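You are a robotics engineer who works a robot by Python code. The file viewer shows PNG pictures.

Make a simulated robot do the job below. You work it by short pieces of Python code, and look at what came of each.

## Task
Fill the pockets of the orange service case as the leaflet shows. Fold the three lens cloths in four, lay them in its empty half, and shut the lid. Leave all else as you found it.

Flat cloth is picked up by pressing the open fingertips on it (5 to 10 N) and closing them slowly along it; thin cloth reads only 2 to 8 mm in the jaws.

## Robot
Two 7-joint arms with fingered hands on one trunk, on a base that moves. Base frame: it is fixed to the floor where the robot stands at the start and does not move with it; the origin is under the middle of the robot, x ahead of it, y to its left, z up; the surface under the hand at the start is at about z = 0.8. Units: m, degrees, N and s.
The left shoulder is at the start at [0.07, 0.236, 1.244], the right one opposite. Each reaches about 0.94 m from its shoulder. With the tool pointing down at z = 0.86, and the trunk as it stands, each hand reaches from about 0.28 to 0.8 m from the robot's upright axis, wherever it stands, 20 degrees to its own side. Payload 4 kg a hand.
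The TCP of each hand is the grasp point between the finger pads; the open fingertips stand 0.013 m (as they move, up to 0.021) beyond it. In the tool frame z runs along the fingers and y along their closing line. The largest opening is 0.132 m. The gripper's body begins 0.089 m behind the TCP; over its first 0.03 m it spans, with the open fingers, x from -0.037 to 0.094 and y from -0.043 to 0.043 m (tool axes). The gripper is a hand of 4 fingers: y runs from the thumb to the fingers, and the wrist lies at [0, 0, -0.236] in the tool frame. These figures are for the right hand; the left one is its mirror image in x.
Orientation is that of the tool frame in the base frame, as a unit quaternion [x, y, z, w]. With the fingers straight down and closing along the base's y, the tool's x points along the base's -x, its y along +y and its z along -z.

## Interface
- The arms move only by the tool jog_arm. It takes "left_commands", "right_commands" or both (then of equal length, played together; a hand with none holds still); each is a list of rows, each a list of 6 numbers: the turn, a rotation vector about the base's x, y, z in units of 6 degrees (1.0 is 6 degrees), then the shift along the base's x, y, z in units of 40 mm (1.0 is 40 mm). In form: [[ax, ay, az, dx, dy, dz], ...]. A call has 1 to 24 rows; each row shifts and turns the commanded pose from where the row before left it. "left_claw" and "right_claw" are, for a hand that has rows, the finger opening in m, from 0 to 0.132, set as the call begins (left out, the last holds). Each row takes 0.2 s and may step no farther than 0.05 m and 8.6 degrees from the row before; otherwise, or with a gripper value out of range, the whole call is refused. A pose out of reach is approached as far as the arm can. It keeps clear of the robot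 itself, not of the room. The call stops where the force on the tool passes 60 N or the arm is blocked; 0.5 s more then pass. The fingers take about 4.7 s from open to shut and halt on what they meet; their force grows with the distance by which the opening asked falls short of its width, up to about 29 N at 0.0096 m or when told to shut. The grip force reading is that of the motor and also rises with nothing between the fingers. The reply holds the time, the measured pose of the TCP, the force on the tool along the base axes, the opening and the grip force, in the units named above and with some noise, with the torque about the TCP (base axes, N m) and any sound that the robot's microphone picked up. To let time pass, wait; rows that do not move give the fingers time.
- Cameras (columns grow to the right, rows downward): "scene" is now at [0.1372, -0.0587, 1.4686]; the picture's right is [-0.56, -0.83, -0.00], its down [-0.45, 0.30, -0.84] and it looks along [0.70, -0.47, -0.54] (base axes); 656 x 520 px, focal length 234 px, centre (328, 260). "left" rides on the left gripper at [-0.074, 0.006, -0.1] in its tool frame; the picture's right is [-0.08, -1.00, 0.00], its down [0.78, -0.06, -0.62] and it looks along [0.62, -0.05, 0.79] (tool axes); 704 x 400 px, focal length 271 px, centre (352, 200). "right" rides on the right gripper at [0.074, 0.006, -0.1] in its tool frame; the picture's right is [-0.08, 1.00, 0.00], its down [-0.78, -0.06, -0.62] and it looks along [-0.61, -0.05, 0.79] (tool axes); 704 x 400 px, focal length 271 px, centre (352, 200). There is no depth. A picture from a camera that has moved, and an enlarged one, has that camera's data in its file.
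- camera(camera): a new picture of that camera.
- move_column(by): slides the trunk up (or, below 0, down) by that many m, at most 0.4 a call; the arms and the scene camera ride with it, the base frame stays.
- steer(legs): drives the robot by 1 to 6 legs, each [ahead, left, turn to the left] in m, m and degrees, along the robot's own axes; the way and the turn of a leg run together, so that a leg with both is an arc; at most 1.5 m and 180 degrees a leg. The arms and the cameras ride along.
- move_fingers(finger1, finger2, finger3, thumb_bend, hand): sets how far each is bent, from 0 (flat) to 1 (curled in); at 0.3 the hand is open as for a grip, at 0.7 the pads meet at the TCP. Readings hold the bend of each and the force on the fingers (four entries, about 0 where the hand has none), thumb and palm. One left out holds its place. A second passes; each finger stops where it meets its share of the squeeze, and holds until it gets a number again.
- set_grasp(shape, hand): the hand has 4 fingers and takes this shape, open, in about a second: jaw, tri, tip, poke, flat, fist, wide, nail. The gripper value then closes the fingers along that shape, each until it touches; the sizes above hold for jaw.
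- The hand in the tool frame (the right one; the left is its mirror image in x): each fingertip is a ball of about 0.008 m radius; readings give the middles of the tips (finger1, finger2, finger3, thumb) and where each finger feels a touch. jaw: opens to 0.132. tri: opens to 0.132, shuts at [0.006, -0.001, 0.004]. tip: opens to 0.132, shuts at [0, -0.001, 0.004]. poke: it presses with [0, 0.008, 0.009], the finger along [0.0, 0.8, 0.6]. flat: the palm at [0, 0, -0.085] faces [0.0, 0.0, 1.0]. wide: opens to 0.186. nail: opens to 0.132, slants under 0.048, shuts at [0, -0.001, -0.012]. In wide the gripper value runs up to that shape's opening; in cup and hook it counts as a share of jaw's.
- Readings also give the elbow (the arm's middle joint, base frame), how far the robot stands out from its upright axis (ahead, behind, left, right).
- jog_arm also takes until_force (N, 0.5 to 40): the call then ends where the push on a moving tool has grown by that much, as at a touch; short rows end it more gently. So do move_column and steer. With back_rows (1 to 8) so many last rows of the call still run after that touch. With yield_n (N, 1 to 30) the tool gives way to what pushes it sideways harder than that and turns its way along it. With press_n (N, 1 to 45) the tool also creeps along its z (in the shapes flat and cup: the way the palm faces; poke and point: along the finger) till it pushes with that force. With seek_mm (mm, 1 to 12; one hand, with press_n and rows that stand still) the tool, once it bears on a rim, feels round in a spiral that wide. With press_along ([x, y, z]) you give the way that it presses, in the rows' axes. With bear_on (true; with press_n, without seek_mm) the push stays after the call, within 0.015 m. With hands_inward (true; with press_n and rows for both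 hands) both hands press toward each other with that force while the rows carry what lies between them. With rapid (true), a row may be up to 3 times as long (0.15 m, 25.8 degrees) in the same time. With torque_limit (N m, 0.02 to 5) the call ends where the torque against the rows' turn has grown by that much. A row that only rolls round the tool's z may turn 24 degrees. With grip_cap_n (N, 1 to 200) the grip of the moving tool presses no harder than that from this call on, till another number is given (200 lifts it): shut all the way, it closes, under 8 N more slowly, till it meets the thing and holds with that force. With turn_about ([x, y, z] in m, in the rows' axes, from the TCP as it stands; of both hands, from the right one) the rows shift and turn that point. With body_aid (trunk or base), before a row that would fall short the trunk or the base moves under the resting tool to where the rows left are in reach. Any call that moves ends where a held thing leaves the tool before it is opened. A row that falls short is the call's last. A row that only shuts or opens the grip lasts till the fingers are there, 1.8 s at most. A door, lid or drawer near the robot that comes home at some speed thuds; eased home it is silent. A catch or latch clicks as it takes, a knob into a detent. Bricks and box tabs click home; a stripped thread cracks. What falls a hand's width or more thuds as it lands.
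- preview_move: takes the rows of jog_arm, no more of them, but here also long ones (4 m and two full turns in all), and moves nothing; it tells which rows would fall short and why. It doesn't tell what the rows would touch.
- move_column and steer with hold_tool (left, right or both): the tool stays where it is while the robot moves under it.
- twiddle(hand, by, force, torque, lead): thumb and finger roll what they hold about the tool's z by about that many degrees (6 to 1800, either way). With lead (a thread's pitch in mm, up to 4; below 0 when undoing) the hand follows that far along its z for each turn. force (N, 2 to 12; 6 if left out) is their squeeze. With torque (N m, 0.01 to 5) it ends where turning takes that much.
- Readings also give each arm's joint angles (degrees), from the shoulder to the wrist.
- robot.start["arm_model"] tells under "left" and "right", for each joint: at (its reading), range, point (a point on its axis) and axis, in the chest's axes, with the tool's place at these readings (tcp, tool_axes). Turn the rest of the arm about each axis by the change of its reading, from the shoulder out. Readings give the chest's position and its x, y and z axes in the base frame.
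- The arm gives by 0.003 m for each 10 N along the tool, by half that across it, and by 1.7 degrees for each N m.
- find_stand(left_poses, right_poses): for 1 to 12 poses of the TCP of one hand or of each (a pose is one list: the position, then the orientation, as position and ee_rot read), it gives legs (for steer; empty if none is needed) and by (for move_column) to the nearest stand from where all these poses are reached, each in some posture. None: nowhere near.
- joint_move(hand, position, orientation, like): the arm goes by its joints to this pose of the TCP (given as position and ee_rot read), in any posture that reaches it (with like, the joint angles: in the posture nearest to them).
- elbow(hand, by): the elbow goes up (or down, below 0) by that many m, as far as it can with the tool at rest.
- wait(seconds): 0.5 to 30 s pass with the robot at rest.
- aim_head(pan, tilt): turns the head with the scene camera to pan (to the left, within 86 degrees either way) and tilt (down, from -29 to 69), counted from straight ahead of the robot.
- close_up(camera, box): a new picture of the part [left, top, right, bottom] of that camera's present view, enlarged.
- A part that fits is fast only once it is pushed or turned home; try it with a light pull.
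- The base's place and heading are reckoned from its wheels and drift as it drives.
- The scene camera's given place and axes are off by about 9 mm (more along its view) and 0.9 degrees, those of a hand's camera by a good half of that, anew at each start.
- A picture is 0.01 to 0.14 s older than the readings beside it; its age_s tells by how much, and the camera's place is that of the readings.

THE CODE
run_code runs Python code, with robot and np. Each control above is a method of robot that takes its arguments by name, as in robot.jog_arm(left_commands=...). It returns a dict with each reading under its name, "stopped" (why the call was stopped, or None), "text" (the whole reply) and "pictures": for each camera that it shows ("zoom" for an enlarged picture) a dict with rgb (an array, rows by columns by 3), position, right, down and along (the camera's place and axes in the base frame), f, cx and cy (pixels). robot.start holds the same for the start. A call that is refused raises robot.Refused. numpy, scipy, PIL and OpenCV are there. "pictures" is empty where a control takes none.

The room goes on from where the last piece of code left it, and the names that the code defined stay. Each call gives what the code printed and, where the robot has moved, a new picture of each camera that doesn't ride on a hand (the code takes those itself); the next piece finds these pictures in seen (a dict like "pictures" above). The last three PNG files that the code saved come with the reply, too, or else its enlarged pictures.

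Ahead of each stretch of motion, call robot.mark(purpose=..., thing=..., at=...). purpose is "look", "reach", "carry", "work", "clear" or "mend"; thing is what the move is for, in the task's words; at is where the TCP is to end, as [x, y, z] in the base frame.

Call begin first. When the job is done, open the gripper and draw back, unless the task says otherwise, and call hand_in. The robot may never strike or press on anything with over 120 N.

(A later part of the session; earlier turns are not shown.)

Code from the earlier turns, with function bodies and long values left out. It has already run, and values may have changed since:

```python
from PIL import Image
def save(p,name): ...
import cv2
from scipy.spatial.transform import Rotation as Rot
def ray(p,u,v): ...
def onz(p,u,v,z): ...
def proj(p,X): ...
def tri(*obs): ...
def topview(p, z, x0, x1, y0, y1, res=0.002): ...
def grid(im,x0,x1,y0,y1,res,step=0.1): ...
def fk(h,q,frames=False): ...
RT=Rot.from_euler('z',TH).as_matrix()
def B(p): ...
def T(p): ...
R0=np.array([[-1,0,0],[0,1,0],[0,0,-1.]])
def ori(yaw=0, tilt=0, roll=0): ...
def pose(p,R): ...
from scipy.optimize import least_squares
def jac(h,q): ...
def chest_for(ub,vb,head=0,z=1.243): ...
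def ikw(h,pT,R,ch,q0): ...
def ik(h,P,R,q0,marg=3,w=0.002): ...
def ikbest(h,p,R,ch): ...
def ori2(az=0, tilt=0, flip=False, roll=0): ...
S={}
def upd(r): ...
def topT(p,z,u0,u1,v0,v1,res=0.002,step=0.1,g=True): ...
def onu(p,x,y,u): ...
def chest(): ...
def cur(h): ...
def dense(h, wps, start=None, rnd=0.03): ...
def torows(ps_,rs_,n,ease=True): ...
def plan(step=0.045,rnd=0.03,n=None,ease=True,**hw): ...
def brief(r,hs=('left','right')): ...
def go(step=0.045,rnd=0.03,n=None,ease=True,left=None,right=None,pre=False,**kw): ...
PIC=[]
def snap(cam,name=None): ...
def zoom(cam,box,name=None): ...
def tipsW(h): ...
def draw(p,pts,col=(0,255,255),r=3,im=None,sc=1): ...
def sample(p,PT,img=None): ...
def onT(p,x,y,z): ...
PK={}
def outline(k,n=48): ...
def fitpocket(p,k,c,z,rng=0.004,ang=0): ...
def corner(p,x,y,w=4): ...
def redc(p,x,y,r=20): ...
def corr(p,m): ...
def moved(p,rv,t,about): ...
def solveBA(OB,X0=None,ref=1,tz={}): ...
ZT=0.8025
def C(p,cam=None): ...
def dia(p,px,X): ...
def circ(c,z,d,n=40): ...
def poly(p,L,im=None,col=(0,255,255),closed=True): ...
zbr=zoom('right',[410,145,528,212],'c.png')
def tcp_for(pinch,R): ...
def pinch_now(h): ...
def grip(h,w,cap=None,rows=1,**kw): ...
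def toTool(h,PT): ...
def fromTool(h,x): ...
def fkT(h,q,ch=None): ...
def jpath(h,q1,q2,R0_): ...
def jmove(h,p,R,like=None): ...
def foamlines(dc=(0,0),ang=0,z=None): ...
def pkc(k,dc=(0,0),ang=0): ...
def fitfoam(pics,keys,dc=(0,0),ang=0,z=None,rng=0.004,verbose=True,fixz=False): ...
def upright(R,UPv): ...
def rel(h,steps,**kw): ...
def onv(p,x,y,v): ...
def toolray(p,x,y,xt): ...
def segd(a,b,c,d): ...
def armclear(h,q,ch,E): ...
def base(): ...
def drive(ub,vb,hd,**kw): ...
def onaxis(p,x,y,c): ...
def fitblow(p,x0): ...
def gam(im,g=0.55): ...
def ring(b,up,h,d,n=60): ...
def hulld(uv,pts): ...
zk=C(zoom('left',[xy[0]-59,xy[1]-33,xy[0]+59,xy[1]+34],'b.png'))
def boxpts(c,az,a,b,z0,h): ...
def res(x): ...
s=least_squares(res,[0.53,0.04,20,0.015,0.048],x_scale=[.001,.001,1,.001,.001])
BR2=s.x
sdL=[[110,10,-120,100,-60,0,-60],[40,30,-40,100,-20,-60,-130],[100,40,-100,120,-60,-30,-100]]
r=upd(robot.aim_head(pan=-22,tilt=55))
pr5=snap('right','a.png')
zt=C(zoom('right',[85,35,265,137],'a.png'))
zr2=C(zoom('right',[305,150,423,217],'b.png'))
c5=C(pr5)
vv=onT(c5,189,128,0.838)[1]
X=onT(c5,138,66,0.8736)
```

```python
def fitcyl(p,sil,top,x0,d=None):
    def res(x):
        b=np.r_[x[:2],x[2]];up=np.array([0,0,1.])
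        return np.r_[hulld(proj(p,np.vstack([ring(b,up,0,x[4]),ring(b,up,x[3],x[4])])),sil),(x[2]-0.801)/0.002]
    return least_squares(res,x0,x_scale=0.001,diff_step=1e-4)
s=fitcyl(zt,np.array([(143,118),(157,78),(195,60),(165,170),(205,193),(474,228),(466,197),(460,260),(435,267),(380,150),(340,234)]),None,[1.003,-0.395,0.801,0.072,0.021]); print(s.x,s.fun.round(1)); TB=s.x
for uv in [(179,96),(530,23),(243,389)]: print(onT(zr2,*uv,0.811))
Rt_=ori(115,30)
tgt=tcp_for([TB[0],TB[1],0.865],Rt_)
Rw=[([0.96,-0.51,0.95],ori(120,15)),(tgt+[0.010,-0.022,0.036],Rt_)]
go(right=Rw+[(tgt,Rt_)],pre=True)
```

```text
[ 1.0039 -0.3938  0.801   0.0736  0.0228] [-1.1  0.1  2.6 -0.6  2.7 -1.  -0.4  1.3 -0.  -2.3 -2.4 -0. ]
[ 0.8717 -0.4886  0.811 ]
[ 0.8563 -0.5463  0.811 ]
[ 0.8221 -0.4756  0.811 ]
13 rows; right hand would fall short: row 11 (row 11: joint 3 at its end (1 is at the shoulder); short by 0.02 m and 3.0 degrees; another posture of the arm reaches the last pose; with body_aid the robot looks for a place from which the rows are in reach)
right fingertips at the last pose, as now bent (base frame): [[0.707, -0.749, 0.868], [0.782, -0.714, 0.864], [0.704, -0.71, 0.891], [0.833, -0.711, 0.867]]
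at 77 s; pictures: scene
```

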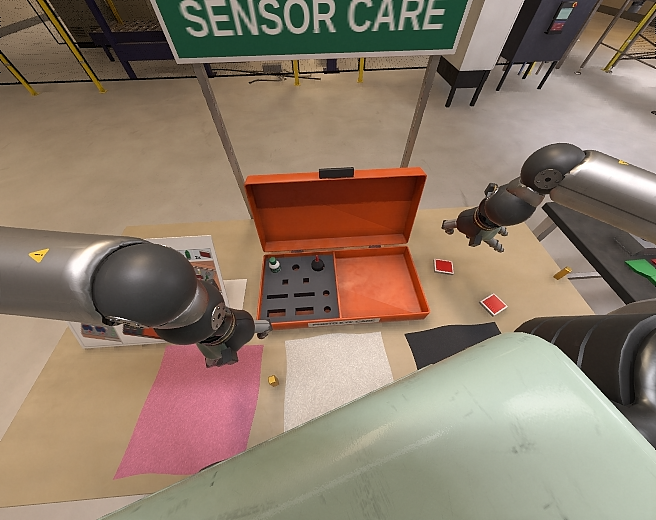

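```python
for A,t,off in [(115,30,[0.004,-0.02,0.012]),(112,27,[0.004,-0.025,0.015]),(110,27,[0.004,-0.03,0.015])]:
    Rt_=ori(A,t); tgt=tcp_for([TB[0],TB[1],0.865],Rt_)
    Rw=[([0.965,-0.49,0.92],ori(120,12)),(tgt+off,Rt_)]
    go(right=Rw,pre=True,step=0.035)
    q,e,a_=ikw('right',tgt+off,Rt_,chest(),[90,50,-120,40,-40,60,-70]); print(q.round(0),e)
```

```text
13 rows; every row is in reach
right fingertips at the last pose, as now bent (base frame): [[0.704, -0.77, 0.88], [0.779, -0.734, 0.876], [0.7, -0.73, 0.903], [0.83, -0.731, 0.879]]
[  90.   38. -144.   29.  -58.   75.  -95.] 0.004761509150581768
12 rows; every row is in reach
right fingertips at the last pose, as now bent (base frame): [[0.7, -0.769, 0.884], [0.777, -0.737, 0.879], [0.699, -0.728, 0.905], [0.828, -0.737, 0.882]]
[  93.   41. -144.   34.  -56.   69.  -89.] 5.80601749290486e-05
12 rows; every row is in reach
right fingertips at the last pose, as now bent (base frame): [[0.697, -0.77, 0.885], [0.775, -0.741, 0.879], [0.697, -0.729, 0.906], [0.826, -0.743, 0.882]]
[  95.   43. -144.   38.  -53.   67.  -85.] 2.5151294264842603e-05
at 77 s; pictures: scene
```

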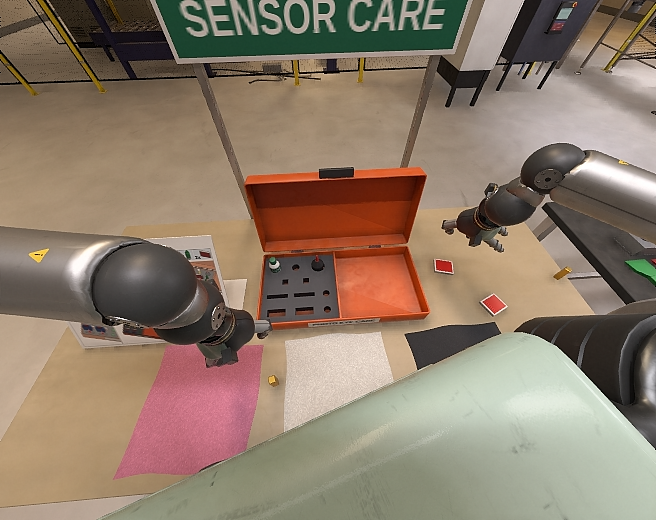

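```python
Rt_=ori(112,28); tgt=tcp_for([TB[0],TB[1],0.865],Rt_)
r=go(right=[([0.965,-0.49,0.92],ori(120,12)),(tgt+[0.007,-0.03,0.012],Rt_)],step=0.035,right_claw=0.038)
p=snap('right'); pc=C(p)
def tipsdraw(p,h,im,idx=(1,3)):
    W=tipsW(h)
    for i in idx: im=draw(p,W[i],r=p['f']*0.008/((W[i]-p['position'])@p['along']),im=im,col=(255,255,0))
    return im
save(p,'a.png')
zt=C(zoom('right',[230,70,470,206]))
Image.fromarray(tipsdraw(zt,'right',poly(zt,[circ(TB,TB[2],TB[4]),circ(TB,TB[2]+TB[3],TB[4])]))).save('b.png')
```

```text
right T [ 1.0101 -0.4251  0.8821] z [-0.17  0.44 -0.88] w 0.038 grip 0.0 F [-0.4  0.5 -0.5] q [89.7, 38.4, -143.4, 26.7, -62.4, 73.7, -96.5]
["right joints allow a turn about the tool's z of: [270.0, -90.0]"]
at 81 s; pictures: scene, a.png, b.png
```

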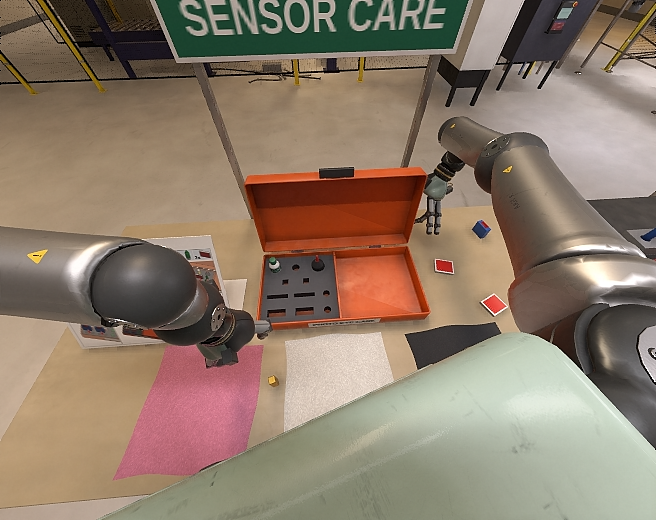

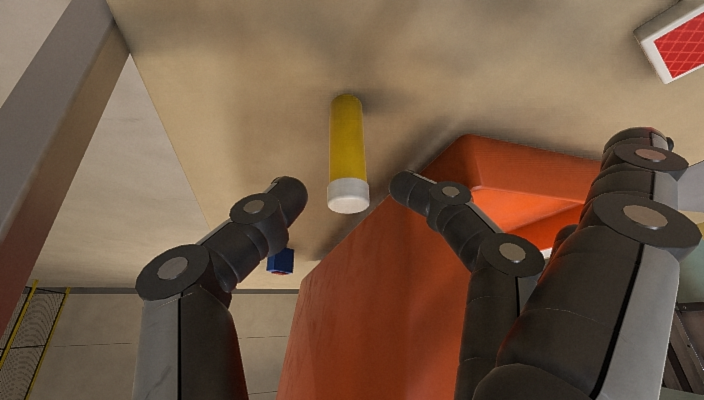

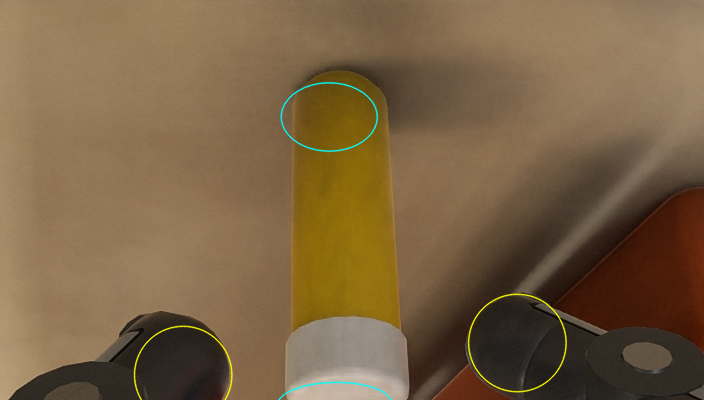

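```python
zt2=C(zoom('right',[235,88,465,219]))
Image.fromarray(cv2.resize(zt2['rgb'][:,250:450],None,fx=3,fy=3,interpolation=cv2.INTER_CUBIC)).save('a.png')
Image.fromarray(cv2.resize(C(PIC[-2])['rgb'][30:130,100:230],None,fx=7,fy=7,interpolation=cv2.INTER_CUBIC)).save('b.png')
```

```text
at 81 s; pictures: a.png, b.png
```

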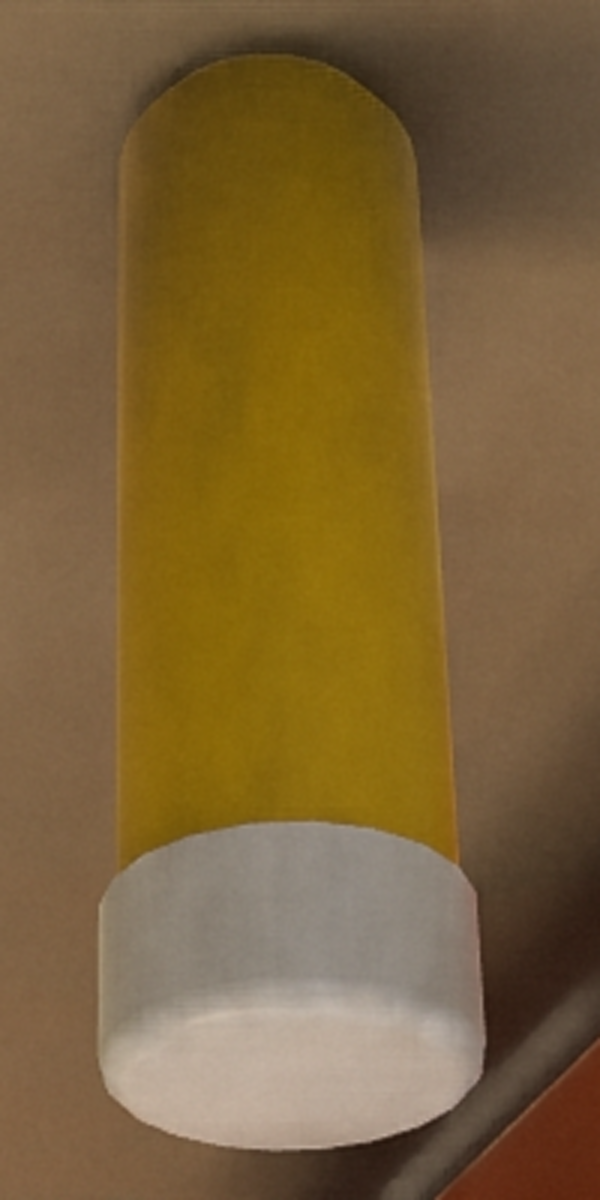

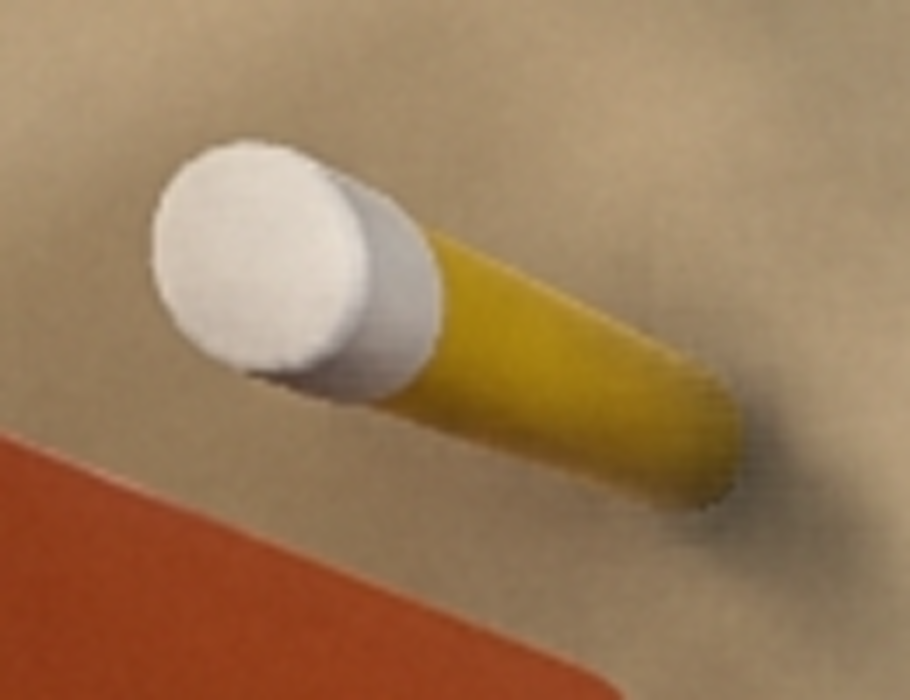

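```python
f3=lambda L: np.array(L)/3+[250,0]
b2=f3([(119,175),(150,105),(210,63),(270,54),(330,68),(390,115),(416,170),(118,500),(437,500),(117,860),(458,860)])
c2=f3([(100,910),(140,858),(220,829),(300,821),(380,830),(450,860),(478,905),(486,1040),(98,1060),(130,1112),(200,1142),(280,1151),(370,1141),(450,1110)])
b1=np.array([(474,228),(466,197),(460,260),(435,267),(380,150),(340,234),(295,105),(272,210)])
c1=np.array([(143,118),(157,78),(195,60),(165,170),(205,193),(260,207),(296,183),(306,150),(293,105),(250,80)])
zt1=C(PIC[-2]); 
zt1=dict(zt1); sc=704/180; zt1['f']*=sc; zt1['cx']=(zt1['cx']-85)*sc; zt1['cy']=(zt1['cy']-(86-200/sc))*sc
def tubeparts(b,up,d1,d2,hc,h): return np.vstack([ring(b,up,0,d1),ring(b,up,h-hc,d1)]),np.vstack([ring(b,up,h-hc,d2),ring(b,up,h-0.0008,d2)])
U0=np.array([0,0,1.])
def res(x):
    r=[]
    for p,b,sb,sc_ in ((zt1,x[:3],b1,c1),(zt2,x[3:6],b2,c2)):
        Pb,Pc=tubeparts(b,U0,*x[6:]); r+=[hulld(proj(p,Pb),sb),hulld(proj(p,Pc),sc_)]
    return np.r_[np.concatenate(r),(x[2]-0.8005)/0.002,(x[5]-0.799)/0.004]
s=least_squares(res,[1.003,-0.394,0.801,1.001,-0.394,0.799,0.021,0.0235,0.012,0.072],x_scale=0.001,diff_step=1e-4); print(s.x,s.fun.round(1)); TX=s.x
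```

```text
[ 1.0039 -0.3941  0.8006  1.0026 -0.3984  0.8015  0.0221  0.0241  0.0123  0.0741] [-1.4 -0.6  1.7  1.6 -1.6 -0.   1.7 -0.4 -0.   0.2 -0.3 -1.2  0.1  0.4 -1.5 -0.7  2.4 -0.8  0.5 -0.7  1.3  1.2 -0.4 -2.8 -0.6  0.2  0.2 -0.2  0.3 -0.2 -0.3
 -0.   0.3  0.4  0.2  0.7  0.6  0.  -1.4  0.5  1.1  0.5 -0.6  0.   0.6]
at 81 s; pictures: none, as the robot has not moved
```

```python
def lev(R,w=0.04): return R@Rot.from_euler('x',-0.0018/w).as_matrix()
Rt2=lev(Rt_,0.042); tgt=tcp_for([TX[3],TX[4],0.868],Rt2)
r=go(right=[(tgt+[0.004,-0.012,0.002],Rt2),(tgt,Rt2)],step=0.012,rnd=0.005,right_claw=0.034)
zt3=C(zoom('right',[205,60,495,225]))
Pb,Pc=tubeparts(TX[3:6],U0,*TX[6:])
Image.fromarray(tipsdraw(zt3,'right',poly(zt3,[Pb[:60],Pc[:60],Pc[60:]]))).save('a.png'); print(pinch_now('right'))
snap('right','b.png');
```

```text
right T [ 1.0022 -0.4006  0.8715] z [-0.22  0.42 -0.88] w 0.0339 grip 0.1 F [-0.5  0.5 -0.4] q [89.3, 36.7, -142.1, 28.6, -63.9, 71.8, -95.8]
["right joints allow a turn about the tool's z of: [270.0, -90.0]"]
[ 1.0017 -0.3986  0.8684]
at 82 s; pictures: scene, a.png, b.png
```

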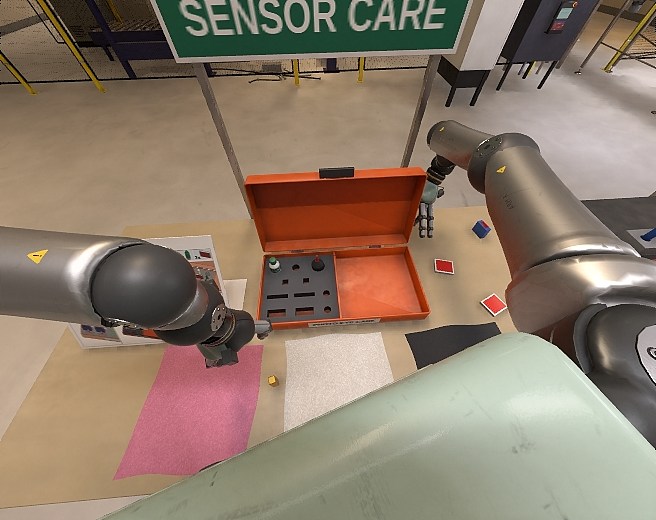

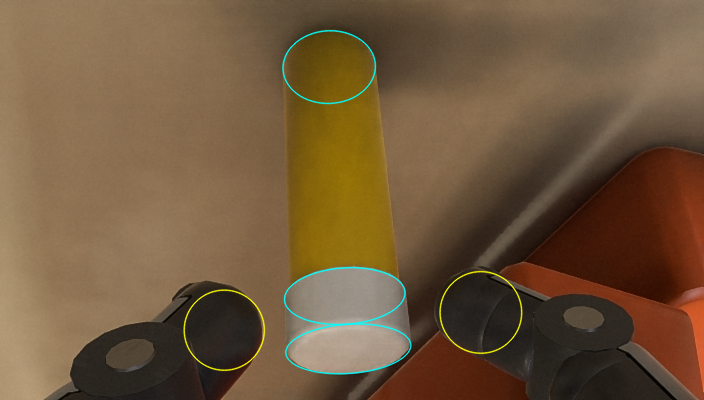

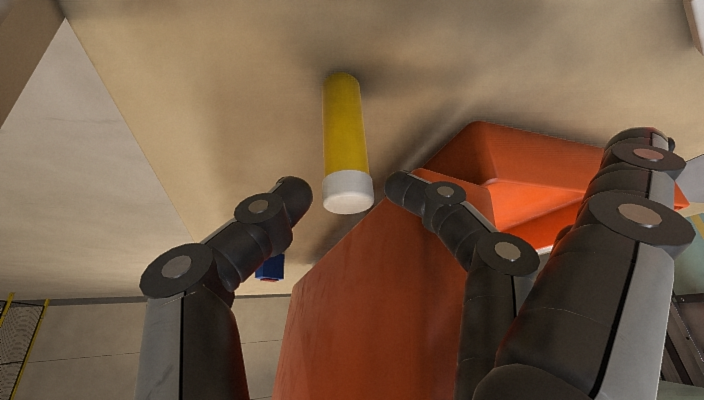

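```python
r=grip('right',0.011,cap=11)
zt4=C(zoom('right',[205,60,495,225]))
Image.fromarray(tipsdraw(zt4,'right',poly(zt4,[Pb[:60],Pc[:60],Pc[60:]]))).save('a.png')
AX=toTool('right',TX[3:6]);UP=cur('right')[1].T@U0
p0,R_=cur('right'); Rp=lev(ori(25,28),0.042)
hov=np.array([0.838,-0.033,0.858])-T(Rp@AX)
Rw=[(p0+[0.001,-0.008,0.018],R_),([0.995,-0.45,0.91],ori(110,25)),([0.90,-0.52,0.96],ori(90,20)),([0.80,-0.38,0.98],ori(55,25)),([0.79,-0.12,0.97],ori(30,28)),(hov,Rp)]
go(right=Rw,pre=True)
```

```text
right T [ 1.0024 -0.4006  0.8715] z [-0.22  0.42 -0.88] w 0.0186 grip 10.7 F [-0.5  0.4 -0.4] q [89.3, 36.7, -142.3, 28.6, -63.8, 71.9, -95.8]
["right joints allow a turn about the tool's z of: [270.0, -90.0]"]
[0.1, 9.6, 0.1, 0.1, 9.7, 0.1] [[0.023, 0.0944, -0.0053], [-0.0001, 0.0152, 0.0054], [-0.0233, 0.0938, -0.0053], [-0.0006, -0.0201, 0.0029]]
19 rows; every row is in reach
right fingertips at the last pose, as now bent (base frame): [[0.742, -0.226, 0.925], [0.775, -0.302, 0.924], [0.782, -0.222, 0.947], [0.778, -0.336, 0.925]]
at 83 s; pictures: scene, a.png
```

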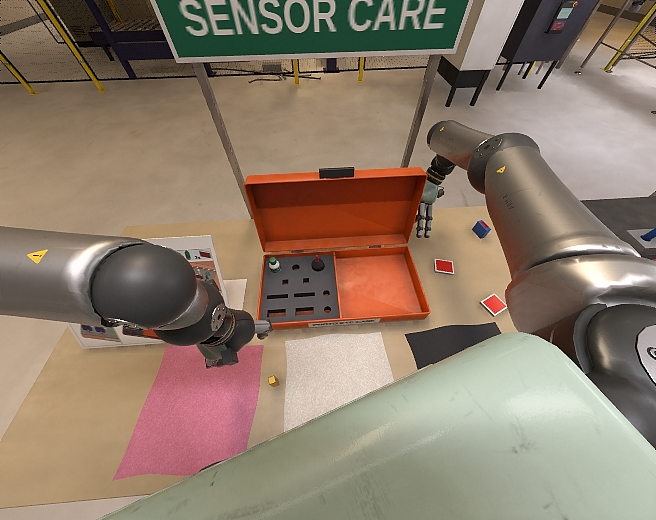

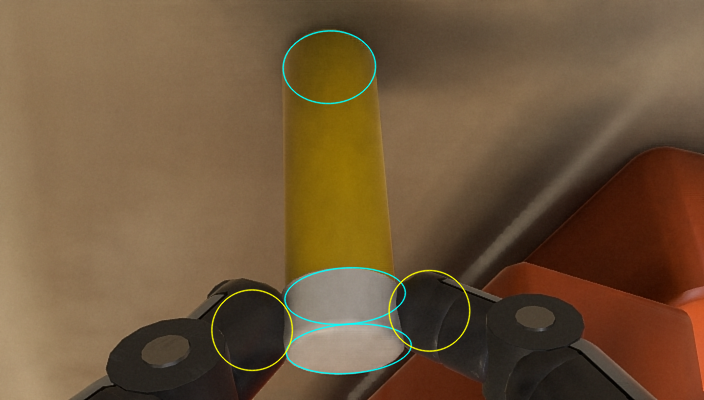

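```python
robot.mark(purpose='carry',thing='yellow tube',at=list(B([0.855,-0.03,0.876])))
r=go(right=Rw)
p=snap('right','a.png')
zt4=C(zoom('right',[205,20,495,225]))
bx=fromTool('right',AX); up=T(cur('right')[1]@UP); Pb,Pc=tubeparts(bx,up,*TX[6:])
Image.fromarray(poly(zt4,[Pb[:60],Pc[:60],Pc[60:]]+foamlines())).save('b.png')
ps3=snap('scene'); cxy=proj(C(ps3),B([0.84,-0.03,0.86]))[0]
zs=C(zoom('scene',[cxy[0]-55,cxy[1]-43,cxy[0]+55,cxy[1]+44],'c.png'))
```

```text
right T [ 0.835  -0.0322  0.928 ] z [ 0.4   0.23 -0.89] w 0.0186 grip 10.9 F [-0.6  0.6 -0.1] q [101.4, 28.6, -111.5, 119.3, -63.8, -25.8, 78.5]
["right joints allow a turn about the tool's z of: [100.0, -260.0]"]
at 88 s; pictures: scene, a.png, b.png, c.png
```

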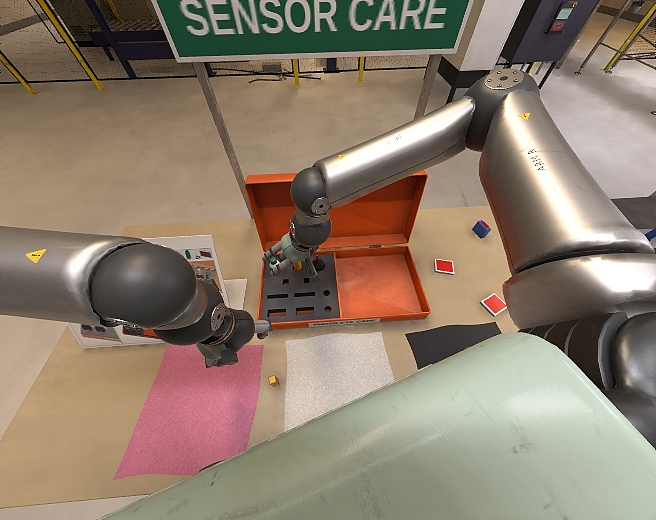

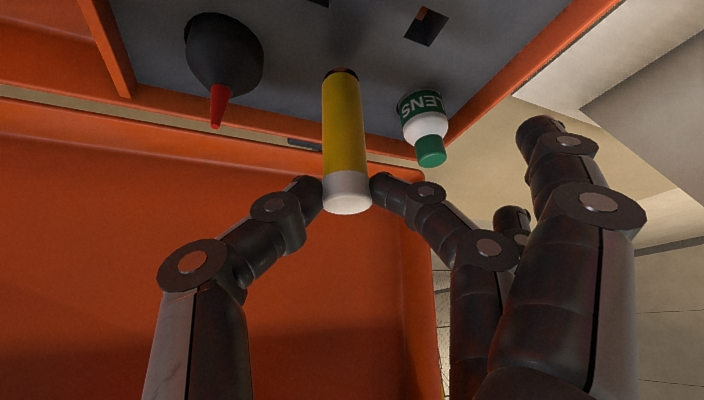

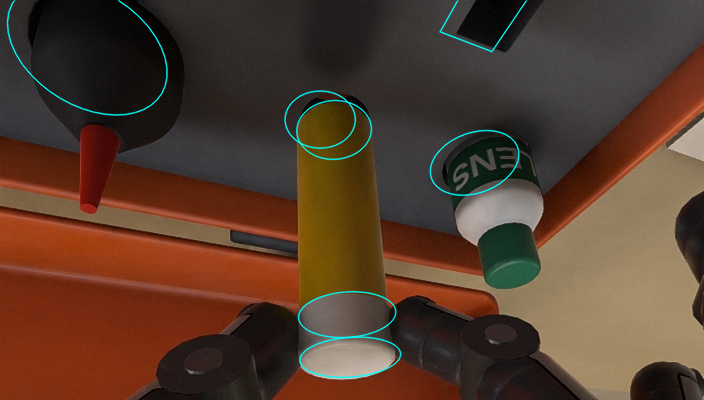

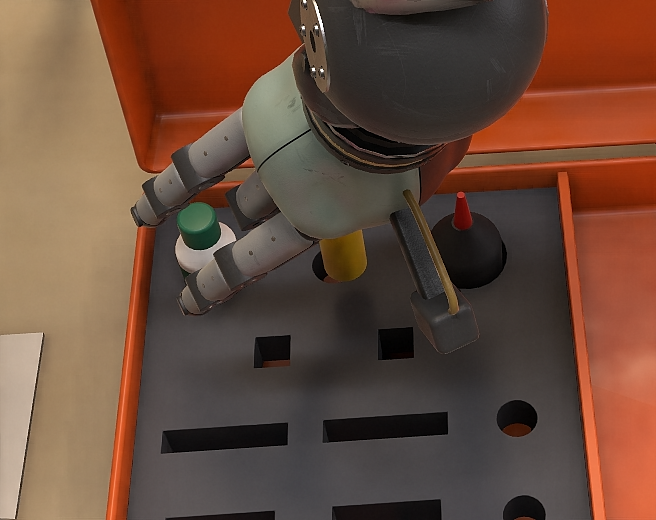

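```python
FOs=fitfoam(zs,['sqL','sqR','slL','slR','g1'],(0.0,0.008),rng=0.007)
zq=C(zoom('right',[270,0,470,114]))
Image.fromarray(gam(zq['rgb'])).save('a.png')
Image.fromarray(cv2.resize(gam(zs['rgb'])[215:305,295:395],None,fx=8,fy=8,interpolation=cv2.INTER_CUBIC)).save('b.png')
```

```text
foam dc [0.0025 0.0021] ang 0.17 z 0.8324 [('sqL', [0.0, 0.0], [0.3, -0.1]), ('sqR', [-0.1, 0.0], [0.3, 0.1]), ('slL', [0.0, -0.0], [0.1, 0.1]), ('slR', [-0.0, 0.0], [-0.1, 0.0]), ('g1', [0.0, -0.0], [0.0])]
at 88 s; pictures: a.png, b.png
```

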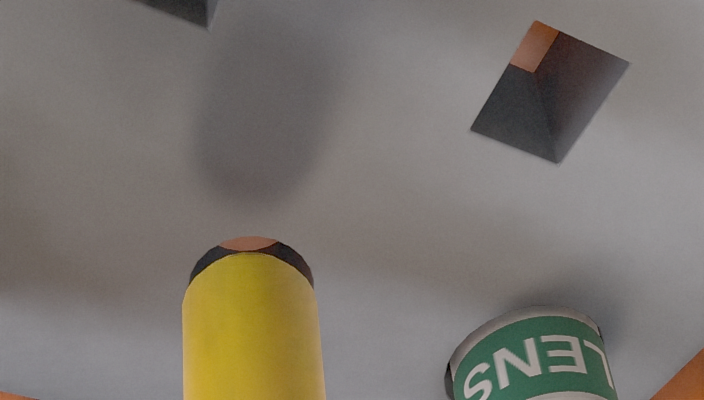

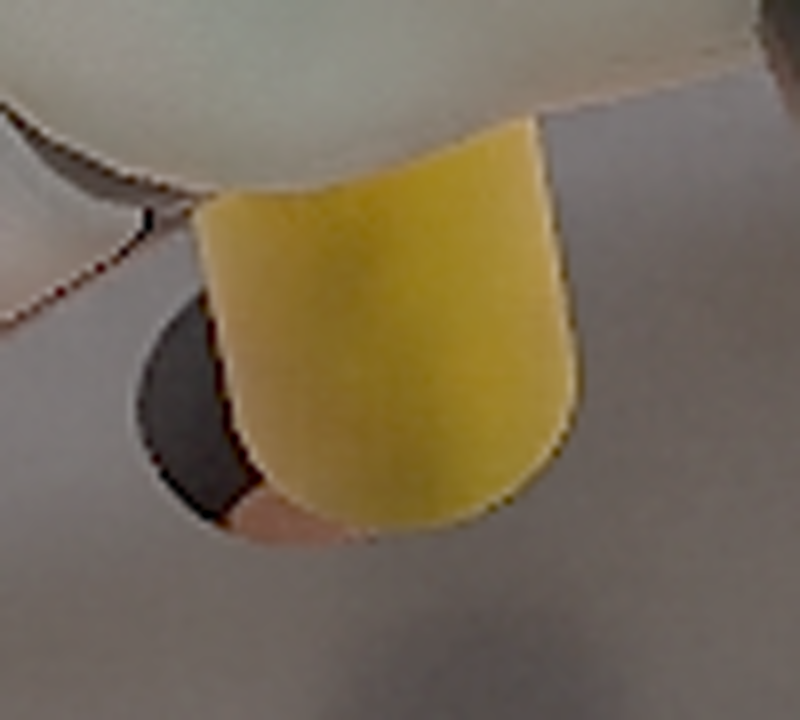

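```python
def pkcorner(k,su,sv,F):
    m=PK[k]; a=F[1]; Rz=np.array([[np.cos(a),-np.sin(a)],[np.sin(a),np.cos(a)]])
    return B(np.r_[pkc(k,F[0],a)+Rz@[su*m['a']/2,sv*m['b']/2],F[2]])
arc=np.array([(190,280),(215,245),(250,236),(285,245),(313,280)])
sb=np.array([(183,315),(190,288),(215,260),(250,252),(285,260),(313,288),(319,320),(184,395),(324,395)])
ss=np.array([(200,240),(228,400),(262,482),(330,522),(410,533),(500,507),(565,440),(580,370),(543,130)])/8+[295,215]
def res(x):
    F=(x[:2],x[2],x[3]); b=x[4:7]; u_=up+np.r_[x[7:9],0]
    P=np.array([pkcorner('sqL',-1,-1,F),pkcorner('sqL',-1,1,F),pkcorner('sqL',1,1,F),pkcorner('sqL',1,-1,F),pkcorner('sqR',1,1,F)])
    r=[(proj(zq,P)-[(536,20),(630,63),(558,164),(470,128),(207,28)]).ravel(),hulld(proj(zq,circ(pkc('tube',*F[:2]),F[2],PK['tube']['d'],90)),arc)]
    Pb,_=tubeparts(b,u_,*TX[6:]); r.append(hulld(proj(zq,Pb),sb))
    off=np.r_[pkc('tube',*FOs[:2]),FOs[2]]-np.r_[pkc('tube',*F[:2]),F[2]]
    Pb,_=tubeparts(b+off,u_,*TX[6:]); r.append(hulld(proj(zs,Pb),ss)/0.5)
    r.append((b+u_*0.067-(bx+up*0.067))/0.0005); r.append([(x[2]-0.004)/0.006])
    return np.concatenate(r)
s=least_squares(res,np.r_[0,0.005,0,0.832,bx,0,0],x_scale=0.001,diff_step=1e-4); x=s.x; print(x,s.fun.round(1)); print(bx,up)
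FO=(x[:2],x[2],x[3]); print('hole',pkc('tube',*FO[:2]))
```

```text
[-0.0004  0.0052  0.0048  0.8319  0.8363 -0.0329  0.8586  0.0067 -0.0152] [-2.7 -0.6  0.8 -0.7  1.7  0.  -1.5  1.7  2.9  1.8  0.4  0.9 -0.5 -2.4 -1.2 -0.5 -3.2  0.3  0.5 -0.  -0.5  0.5 -0.7 -1.  -1.2  0.1 -0.1 -0.8 -0.1  0.8  1.1
  1.5  1.9  0.4 -2.3  1.2  0.1]
[ 0.8365 -0.0327  0.858 ] [0.0094 0.0067 0.9999]
hole [ 0.8544 -0.0242]
at 88 s; pictures: none, as the robot has not moved
```

```python
AX=toTool('right',x[4:7]); u_=up+np.r_[x[7:9],0]; UP=cur('right')[1].T@B(u_/np.linalg.norm(u_))
Rq=upright(cur('right')[1],UP)
tg=np.r_[pkc('tube',*FO[:2]),FO[2]+0.003]-T(Rq@AX)
r=go(right=[(tg+[0,0,0.010],Rq),(tg,Rq)],step=0.012,rnd=0.008)
print(fromTool('right',AX),T(cur('right')[1]@UP))
zq=C(zoom('right',[285,45,403,112])); Image.fromarray(gam(zq['rgb'])).save('a.png')
zs=C(zoom('scene',[cxy[0]-55,cxy[1]-43,cxy[0]+55,cxy[1]+44]))
Image.fromarray(cv2.resize(gam(zs['rgb'])[215:305,285:385],None,fx=8,fy=8,interpolation=cv2.INTER_CUBIC)).save('b.png')
```

```text
right T [ 0.853  -0.0238  0.9048] z [ 0.42  0.23 -0.88] w 0.0186 grip 11.0 F [-0.4  0.6  0.3] q [98.4, 27.3, -113.0, 114.5, -60.5, -28.4, 74.1]
["right joints allow a turn about the tool's z of: [100.0, -260.0]"]
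[ 0.8556 -0.0246  0.8354] [-0.0025 -0.007   1.    ]
at 89 s; pictures: scene, a.png, b.png
```

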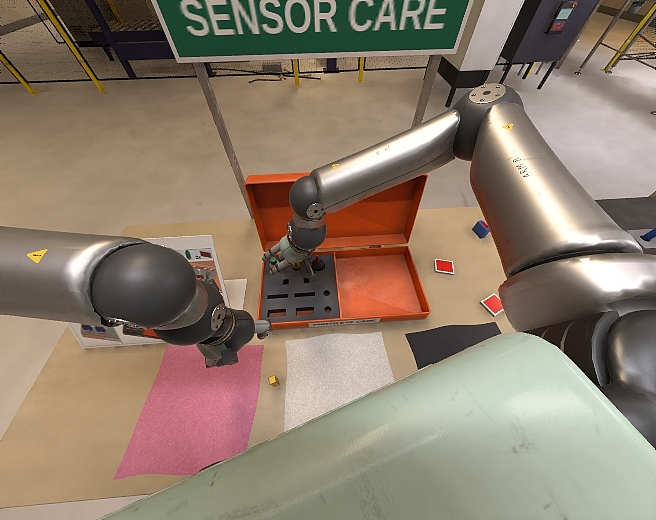

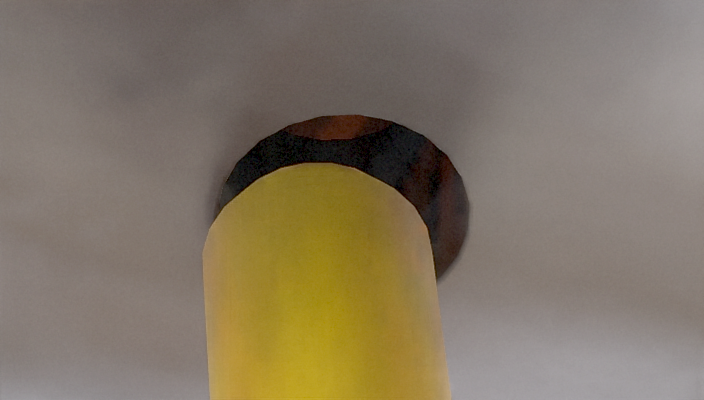

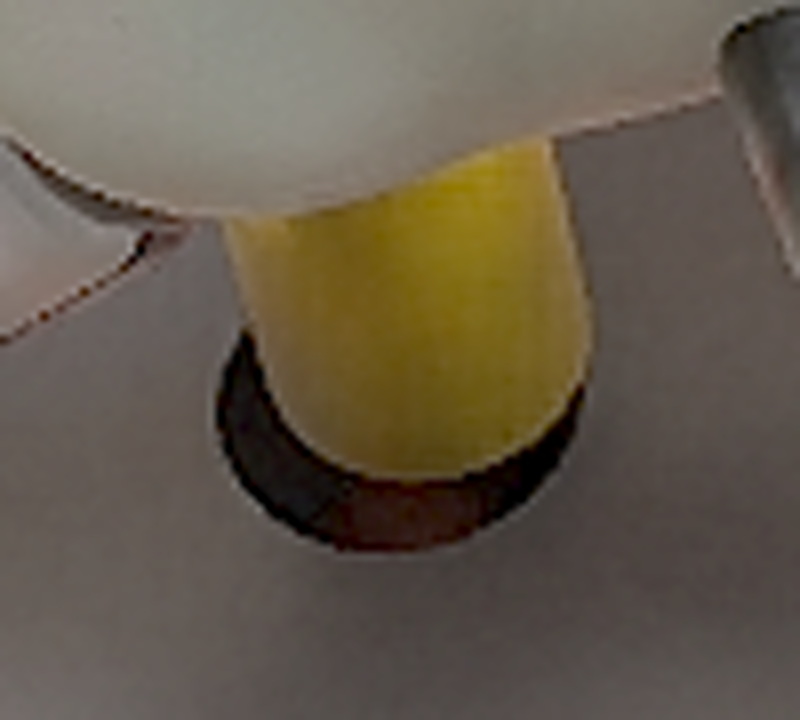

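```python
r=rel('right',[[-0.0023,0.0017,0],[0,0,-0.002]]+[[0,0,-0.004]]*8,until_force=3)
print(fromTool('right',AX))
zq=C(zoom('right',[230,40,470,176])); Image.fromarray(gam(zq['rgb'])).save('a.png')
```

```text
right T [ 0.8518 -0.0217  0.8776] z [ 0.42  0.23 -0.88] w 0.0186 grip 11.0 F [-0.4  0.5  0.6] q [95.7, 26.1, -115.0, 112.6, -57.5, -31.0, 72.5]
STOPPED stopped in row 10 (right hand): the force on the tool changed by as much as was asked; the commanded pose now lies on the row's line, as far along as the tool got
["right joints allow a turn about the tool's z of: [110.0, -260.0]", "stopped in row 10 (right hand): the force on the tool changed by as much as was asked; the commanded pose now lies on the row's line, as far along as the tool got"]
[ 0.8546 -0.0225  0.8082]
at 92 s; pictures: scene, a.png
```

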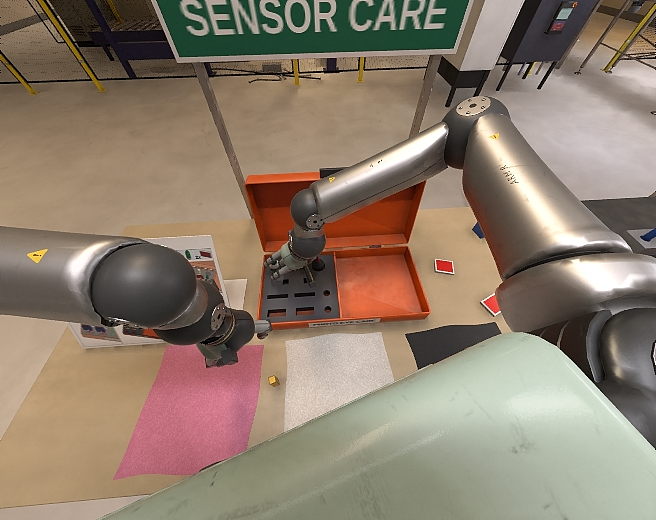

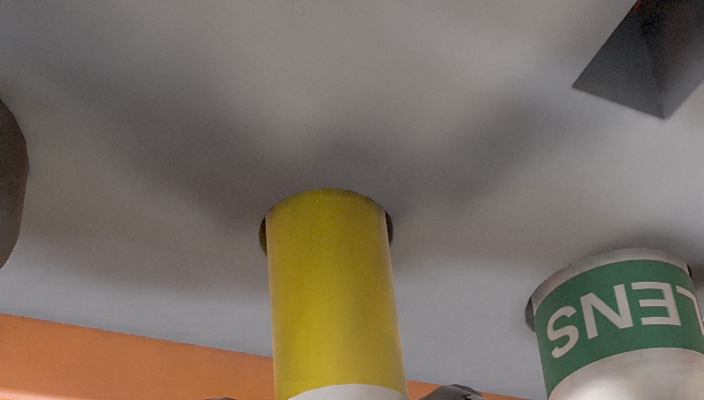

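```python
robot.mark(purpose='clear',thing='yellow tube',at=list(B([0.83,-0.04,0.94])))
r=grip('right',0.032)
zc1=C(zbr)
q=[onT(zc1,*uv,0.8515) for uv in [(373,141),(459,179),(333,223)]]; print(q)
print(np.degrees(np.arctan2(*(q[1]-q[0])[[1,0]])),np.degrees(np.arctan2(*(q[2]-q[0])[[1,0]])),(q[1]+q[2])/2)
p0,R_=cur('right')
for az in (-58,-30,32):
    for sd in ([80,80,-90,70,-45,-10,-150],):
        print(az,ikw('right',[0.775,-0.862,0.845],ori2(az,30,True),chest(),sd))
print(ikw('right',[0.803,-0.055,0.86],ori2(0,30,True),chest(),[95,25,-115,110,-60,-30,-80]))
```

```text
right T [ 0.851  -0.0215  0.8775] z [ 0.42  0.23 -0.88] w 0.0333 grip 0.1 F [-0.3  0.4  0.3] q [95.7, 26.1, -115.0, 112.6, -57.5, -31.1, 72.6]
["right joints allow a turn about the tool's z of: [110.0, -260.0]"]
[0.1, 0.1, 0.0, 0.0, 0.0, 0.0] [[0.0231, 0.102, -0.0106], [-0.0006, 0.0248, 0.0051], [-0.0226, 0.1001, -0.0087], [0.0001, -0.0273, 0.0037]]
[array([ 0.7782, -0.8673,  0.8515]), array([ 0.766 , -0.8751,  0.8515]), array([ 0.7707, -0.8559,  0.8515])]
-147.22560709820328 123.4538807295395 [ 0.7683 -0.8655  0.8515]
-58 (array([  75.3175,  108.1304, -109.0931,   82.5908,  -38.7072,  -14.7487, -129.9342]), np.float64(1.0811436046526073e-05), np.float64(0.002306028190721489))
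-30 (array([  75.2632,  112.5244, -113.4199,   79.8478,  -25.5802,    1.9726, -159.6571]), np.float64(1.0712122341482185e-05), np.float64(0.0030852479169581793))
32 (array([  63.7015,   92.906 , -144.    ,   39.6916,   33.7971,   55.1264, -169.    ]), np.float64(0.0055744261849453415), np.float64(0.9477896604463389))
(array([  95.6619,   11.841 , -119.2927,  115.0673,  -77.6511,  -32.6491,  -57.4411]), np.float64(1.248920416079095e-05), np.float64(0.0032006659486262133))
at 93 s; pictures: scene
```

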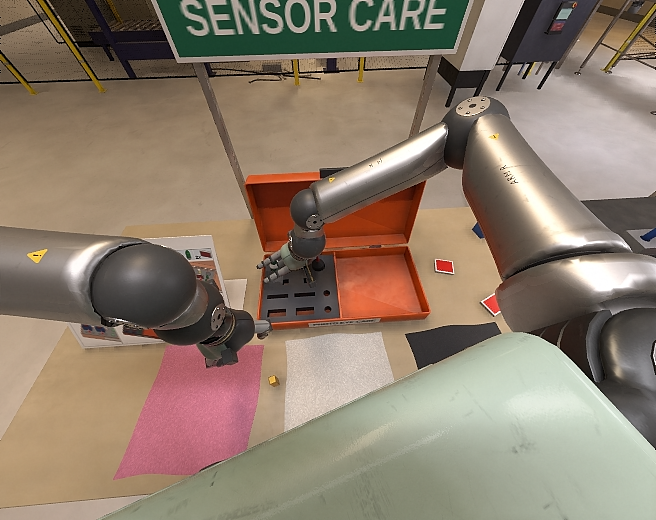

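```python
Rb1=lev(ori2(-57,30,True),0.033); Rb2=lev(ori(17,0),0.033)
Rw=[(p0+[-0.003,0,0.04],R_),([0.79,-0.12,0.98],ori(30,20)),([0.76,-0.50,0.98],ori(95,-8)),([0.765,-0.80,0.94],ori2(-55,27,True)),(tcp_for([0.775,-0.861,0.89],Rb1),Rb1)]
Lw=[(tcp_for([0.537,0.036,0.885],Rb2),Rb2)]
go(right=Rw,left=Lw,pre=True)
```

```text
23 rows; right hand would fall short: row 11, 12, 13, 14, 15, 16, 17, 18, 19, 20, 21, 22, 23 (row 11: joint 3, 5 at its end (1 is at the shoulder); short by 0.008 m and 1.0 degrees; another posture of the arm reaches the last pose; with body_aid the robot looks for a place from which the rows are in reach)
left fingertips at the last pose, as now bent (base frame): [[0.541, -0.116, 0.886], [0.518, -0.115, 0.886], [0.495, -0.114, 0.886], [0.514, -0.185, 0.883]]
right fingertips at the last pose, as now bent (base frame): [[0.336, -1.106, 0.919], [0.409, -1.079, 0.89], [0.33, -1.068, 0.894], [0.458, -1.068, 0.889]]
at 93 s; pictures: scene
```

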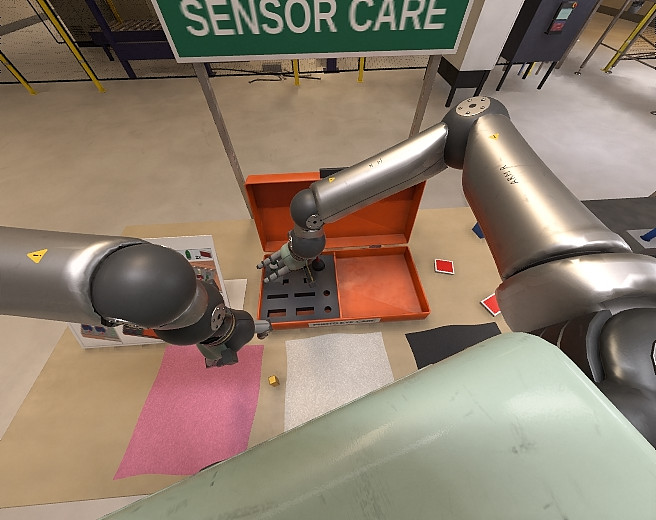

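```python
def yt(yaw,az,tilt):
    # tool yaw about its own axis (0: camera toward robot for right hand), leaning toward azimuth az
    a=np.radians(az); ax=np.array([np.sin(a),-np.cos(a),0])
    return RT@Rot.from_rotvec(ax*np.radians(tilt)).as_matrix()@Rot.from_euler('z',yaw,degrees=True).as_matrix()@R0
print(np.round(yt(123,-57,30)-ori2(-57,30,True),3).max())
for mid in ([([0.81,-0.12,0.95],yt(35,20,25)),([0.83,-0.45,0.94],yt(80,-15,25))],[([0.81,-0.12,0.95],yt(35,20,25)),([0.83,-0.40,0.92],yt(70,-10,15)),([0.82,-0.62,0.92],yt(100,-35,20))]):
    Rw=[(p0+[-0.003,0,0.04],R_)]+mid+[([0.775,-0.81,0.92],ori2(-55,28,True)),(tcp_for([0.775,-0.861,0.89],Rb1),Rb1)]
    go(right=Rw,left=Lw,pre=True)
```

```text
-0.0
22 rows; every row is in reach
left fingertips at the last pose, as now bent (base frame): [[0.541, -0.118, 0.885], [0.518, -0.116, 0.885], [0.495, -0.115, 0.885], [0.515, -0.186, 0.883]]
right fingertips at the last pose, as now bent (base frame): [[0.336, -1.106, 0.919], [0.409, -1.08, 0.89], [0.329, -1.068, 0.894], [0.458, -1.069, 0.89]]
22 rows; every row is in reach
left fingertips at the last pose, as now bent (base frame): [[0.541, -0.118, 0.885], [0.518, -0.116, 0.885], [0.495, -0.115, 0.885], [0.515, -0.186, 0.883]]
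right fingertips at the last pose, as now bent (base frame): [[0.336, -1.107, 0.919], [0.409, -1.08, 0.89], [0.329, -1.069, 0.894], [0.458, -1.069, 0.889]]
at 93 s; pictures: scene
```

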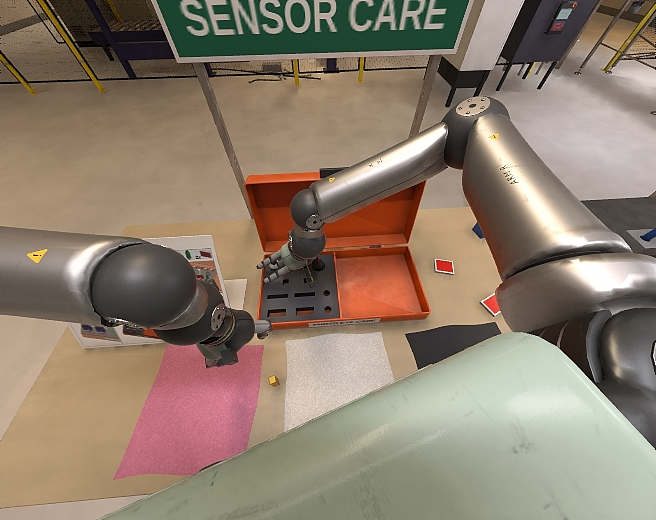

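```python
robot.mark(purpose='reach',thing='brass blocks',at=list(B([0.775,-0.861,0.845])))
r=upd(robot.set_grasp(shape='tip',hand='left'))
Rw=[(p0+[-0.003,0,0.045],R_),([0.81,-0.12,0.95],yt(35,20,25)),([0.83,-0.45,0.94],yt(80,-15,25)),([0.775,-0.81,0.92],ori2(-55,28,True)),(tcp_for([0.775,-0.861,0.885],Rb1),Rb1)]
r=go(right=Rw,left=Lw,left_claw=0.03,right_claw=0.03)
def zoomat(cam,PT,w=118,name=None):
    p=C(snap(cam)); xy=proj(p,B(PT))[0]; H,Wd=p['rgb'].shape[:2]; h=w*H/Wd
    x0=np.clip(xy[0]-w/2,0,Wd-w); y0=np.clip(xy[1]-h/2,0,H-h-1)
    return C(zoom(cam,[x0,y0,int(x0)+w,int(y0)+round(h)],name))
za=zoomat('right',[0.775,-0.861,0.83],118,'a.png'); zb=zoomat('left',[0.537,0.036,0.83],150,'b.png')
```

```text
left T [0.5368 0.0349 0.8892] z [-0.01  0.06 -1.  ] w 0.0299 grip 0.1 F [-0.1  0.4  0.5] q [104.3, 9.9, -115.6, 140.9, -67.2, -6.7, -53.6]
right T [ 0.7729 -0.8603  0.888 ] z [ 0.23 -0.45 -0.86] w 0.0287 grip 0.0 F [ 0.5 -0.   0.5] q [82.0, 112.1, -102.9, 86.7, -51.5, -20.3, -133.1]
["left joints allow a turn about the tool's z of: [120.0, -220.0]", "right joints allow a turn about the tool's z of: [350.0, -40.0]"]
at 100 s; pictures: scene, a.png, b.png
```

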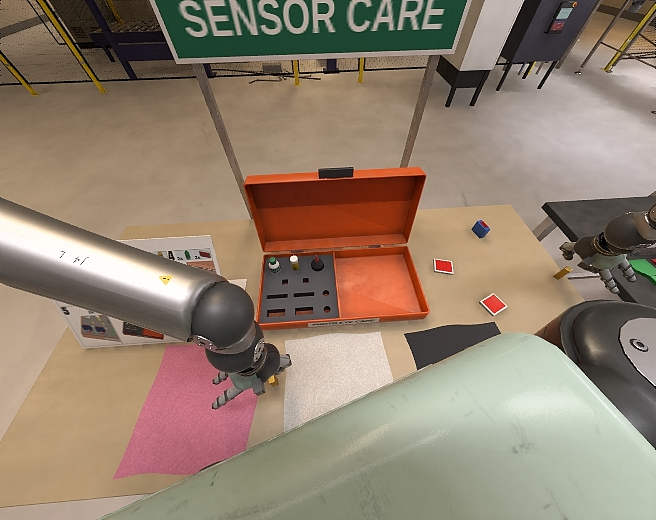

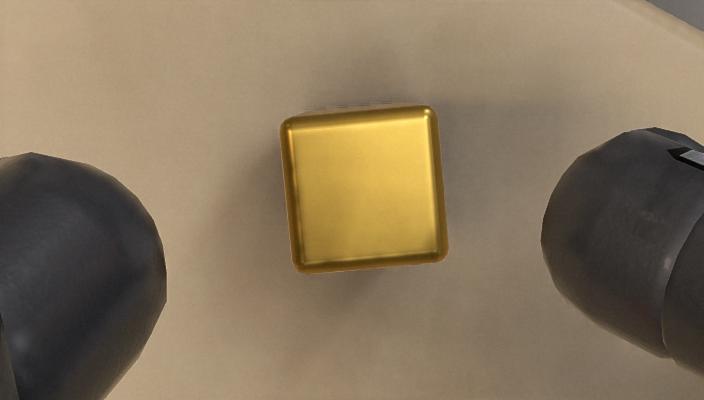

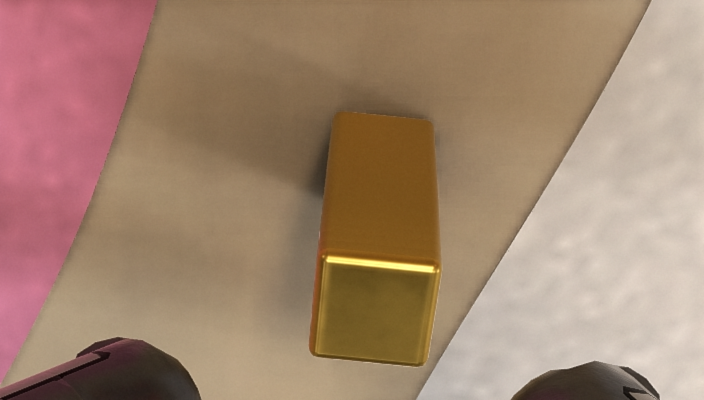

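```python
def boxc(b,rv,dims):
    R=Rot.from_rotvec(rv).as_matrix()
    return np.array([b+R@[sx*dims[0]/2,sy*dims[1]/2,z] for z in (dims[2],0) for sx,sy in ((1,1),(1,-1),(-1,-1),(-1,1))])@RT.T
def fitbox(p,sil,b0,az0,dims,sd=(0.0003,0.0003,0.0007),z0=0.8005,sz=0.003,corners=()):
    sil=np.array(sil,float)
    def res(x):
        uv=proj(p,boxc(x[:3],[0,0,x[3]],x[4:7]))
        return np.r_[hulld(uv,sil),(x[4:7]-dims)/sd,(x[2]-z0)/sz,np.ravel([uv[i]-c for i,c in corners])]
    s=least_squares(res,np.r_[b0[:2],z0,np.radians(az0),dims],x_scale=[.001]*3+[.01]+[.001]*3,diff_step=1e-4)
    print('box',s.x[:3],round(np.degrees(s.x[3]),1),s.x[4:],s.fun.round(1)); return s.x
DB=np.array([0.015,0.015,0.049])
xa=fitbox(za,[(300,114),(420,104),(440,130),(449,240),(430,264),(320,273),(282,145),(292,255)],[0.775,-0.861],-57,DB)
xb=fitbox(zb,[(345,111),(425,119),(436,140),(440,255),(437,310),(432,355),(420,366),(320,358),(311,335),(318,260),(331,130)],[0.537,0.036],17,DB)
```

```text
box [ 0.7752 -0.8645  0.8056] -57.2 [0.0151 0.0155 0.0493] [ 0.5 -0.4 -0.   0.6  0.   0.1  0.3  0.1  0.2  1.6  0.4  1.7]
box [0.5334 0.0309 0.8024] 17.6 [0.0148 0.0155 0.0489] [ 0.8 -0.9  0.6 -1.9  0.6  1.5 -0.1 -0.2  1.1 -1.   0.8 -0.7  1.6 -0.1  0.6]
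at 100 s; pictures: none, as the robot has not moved
```

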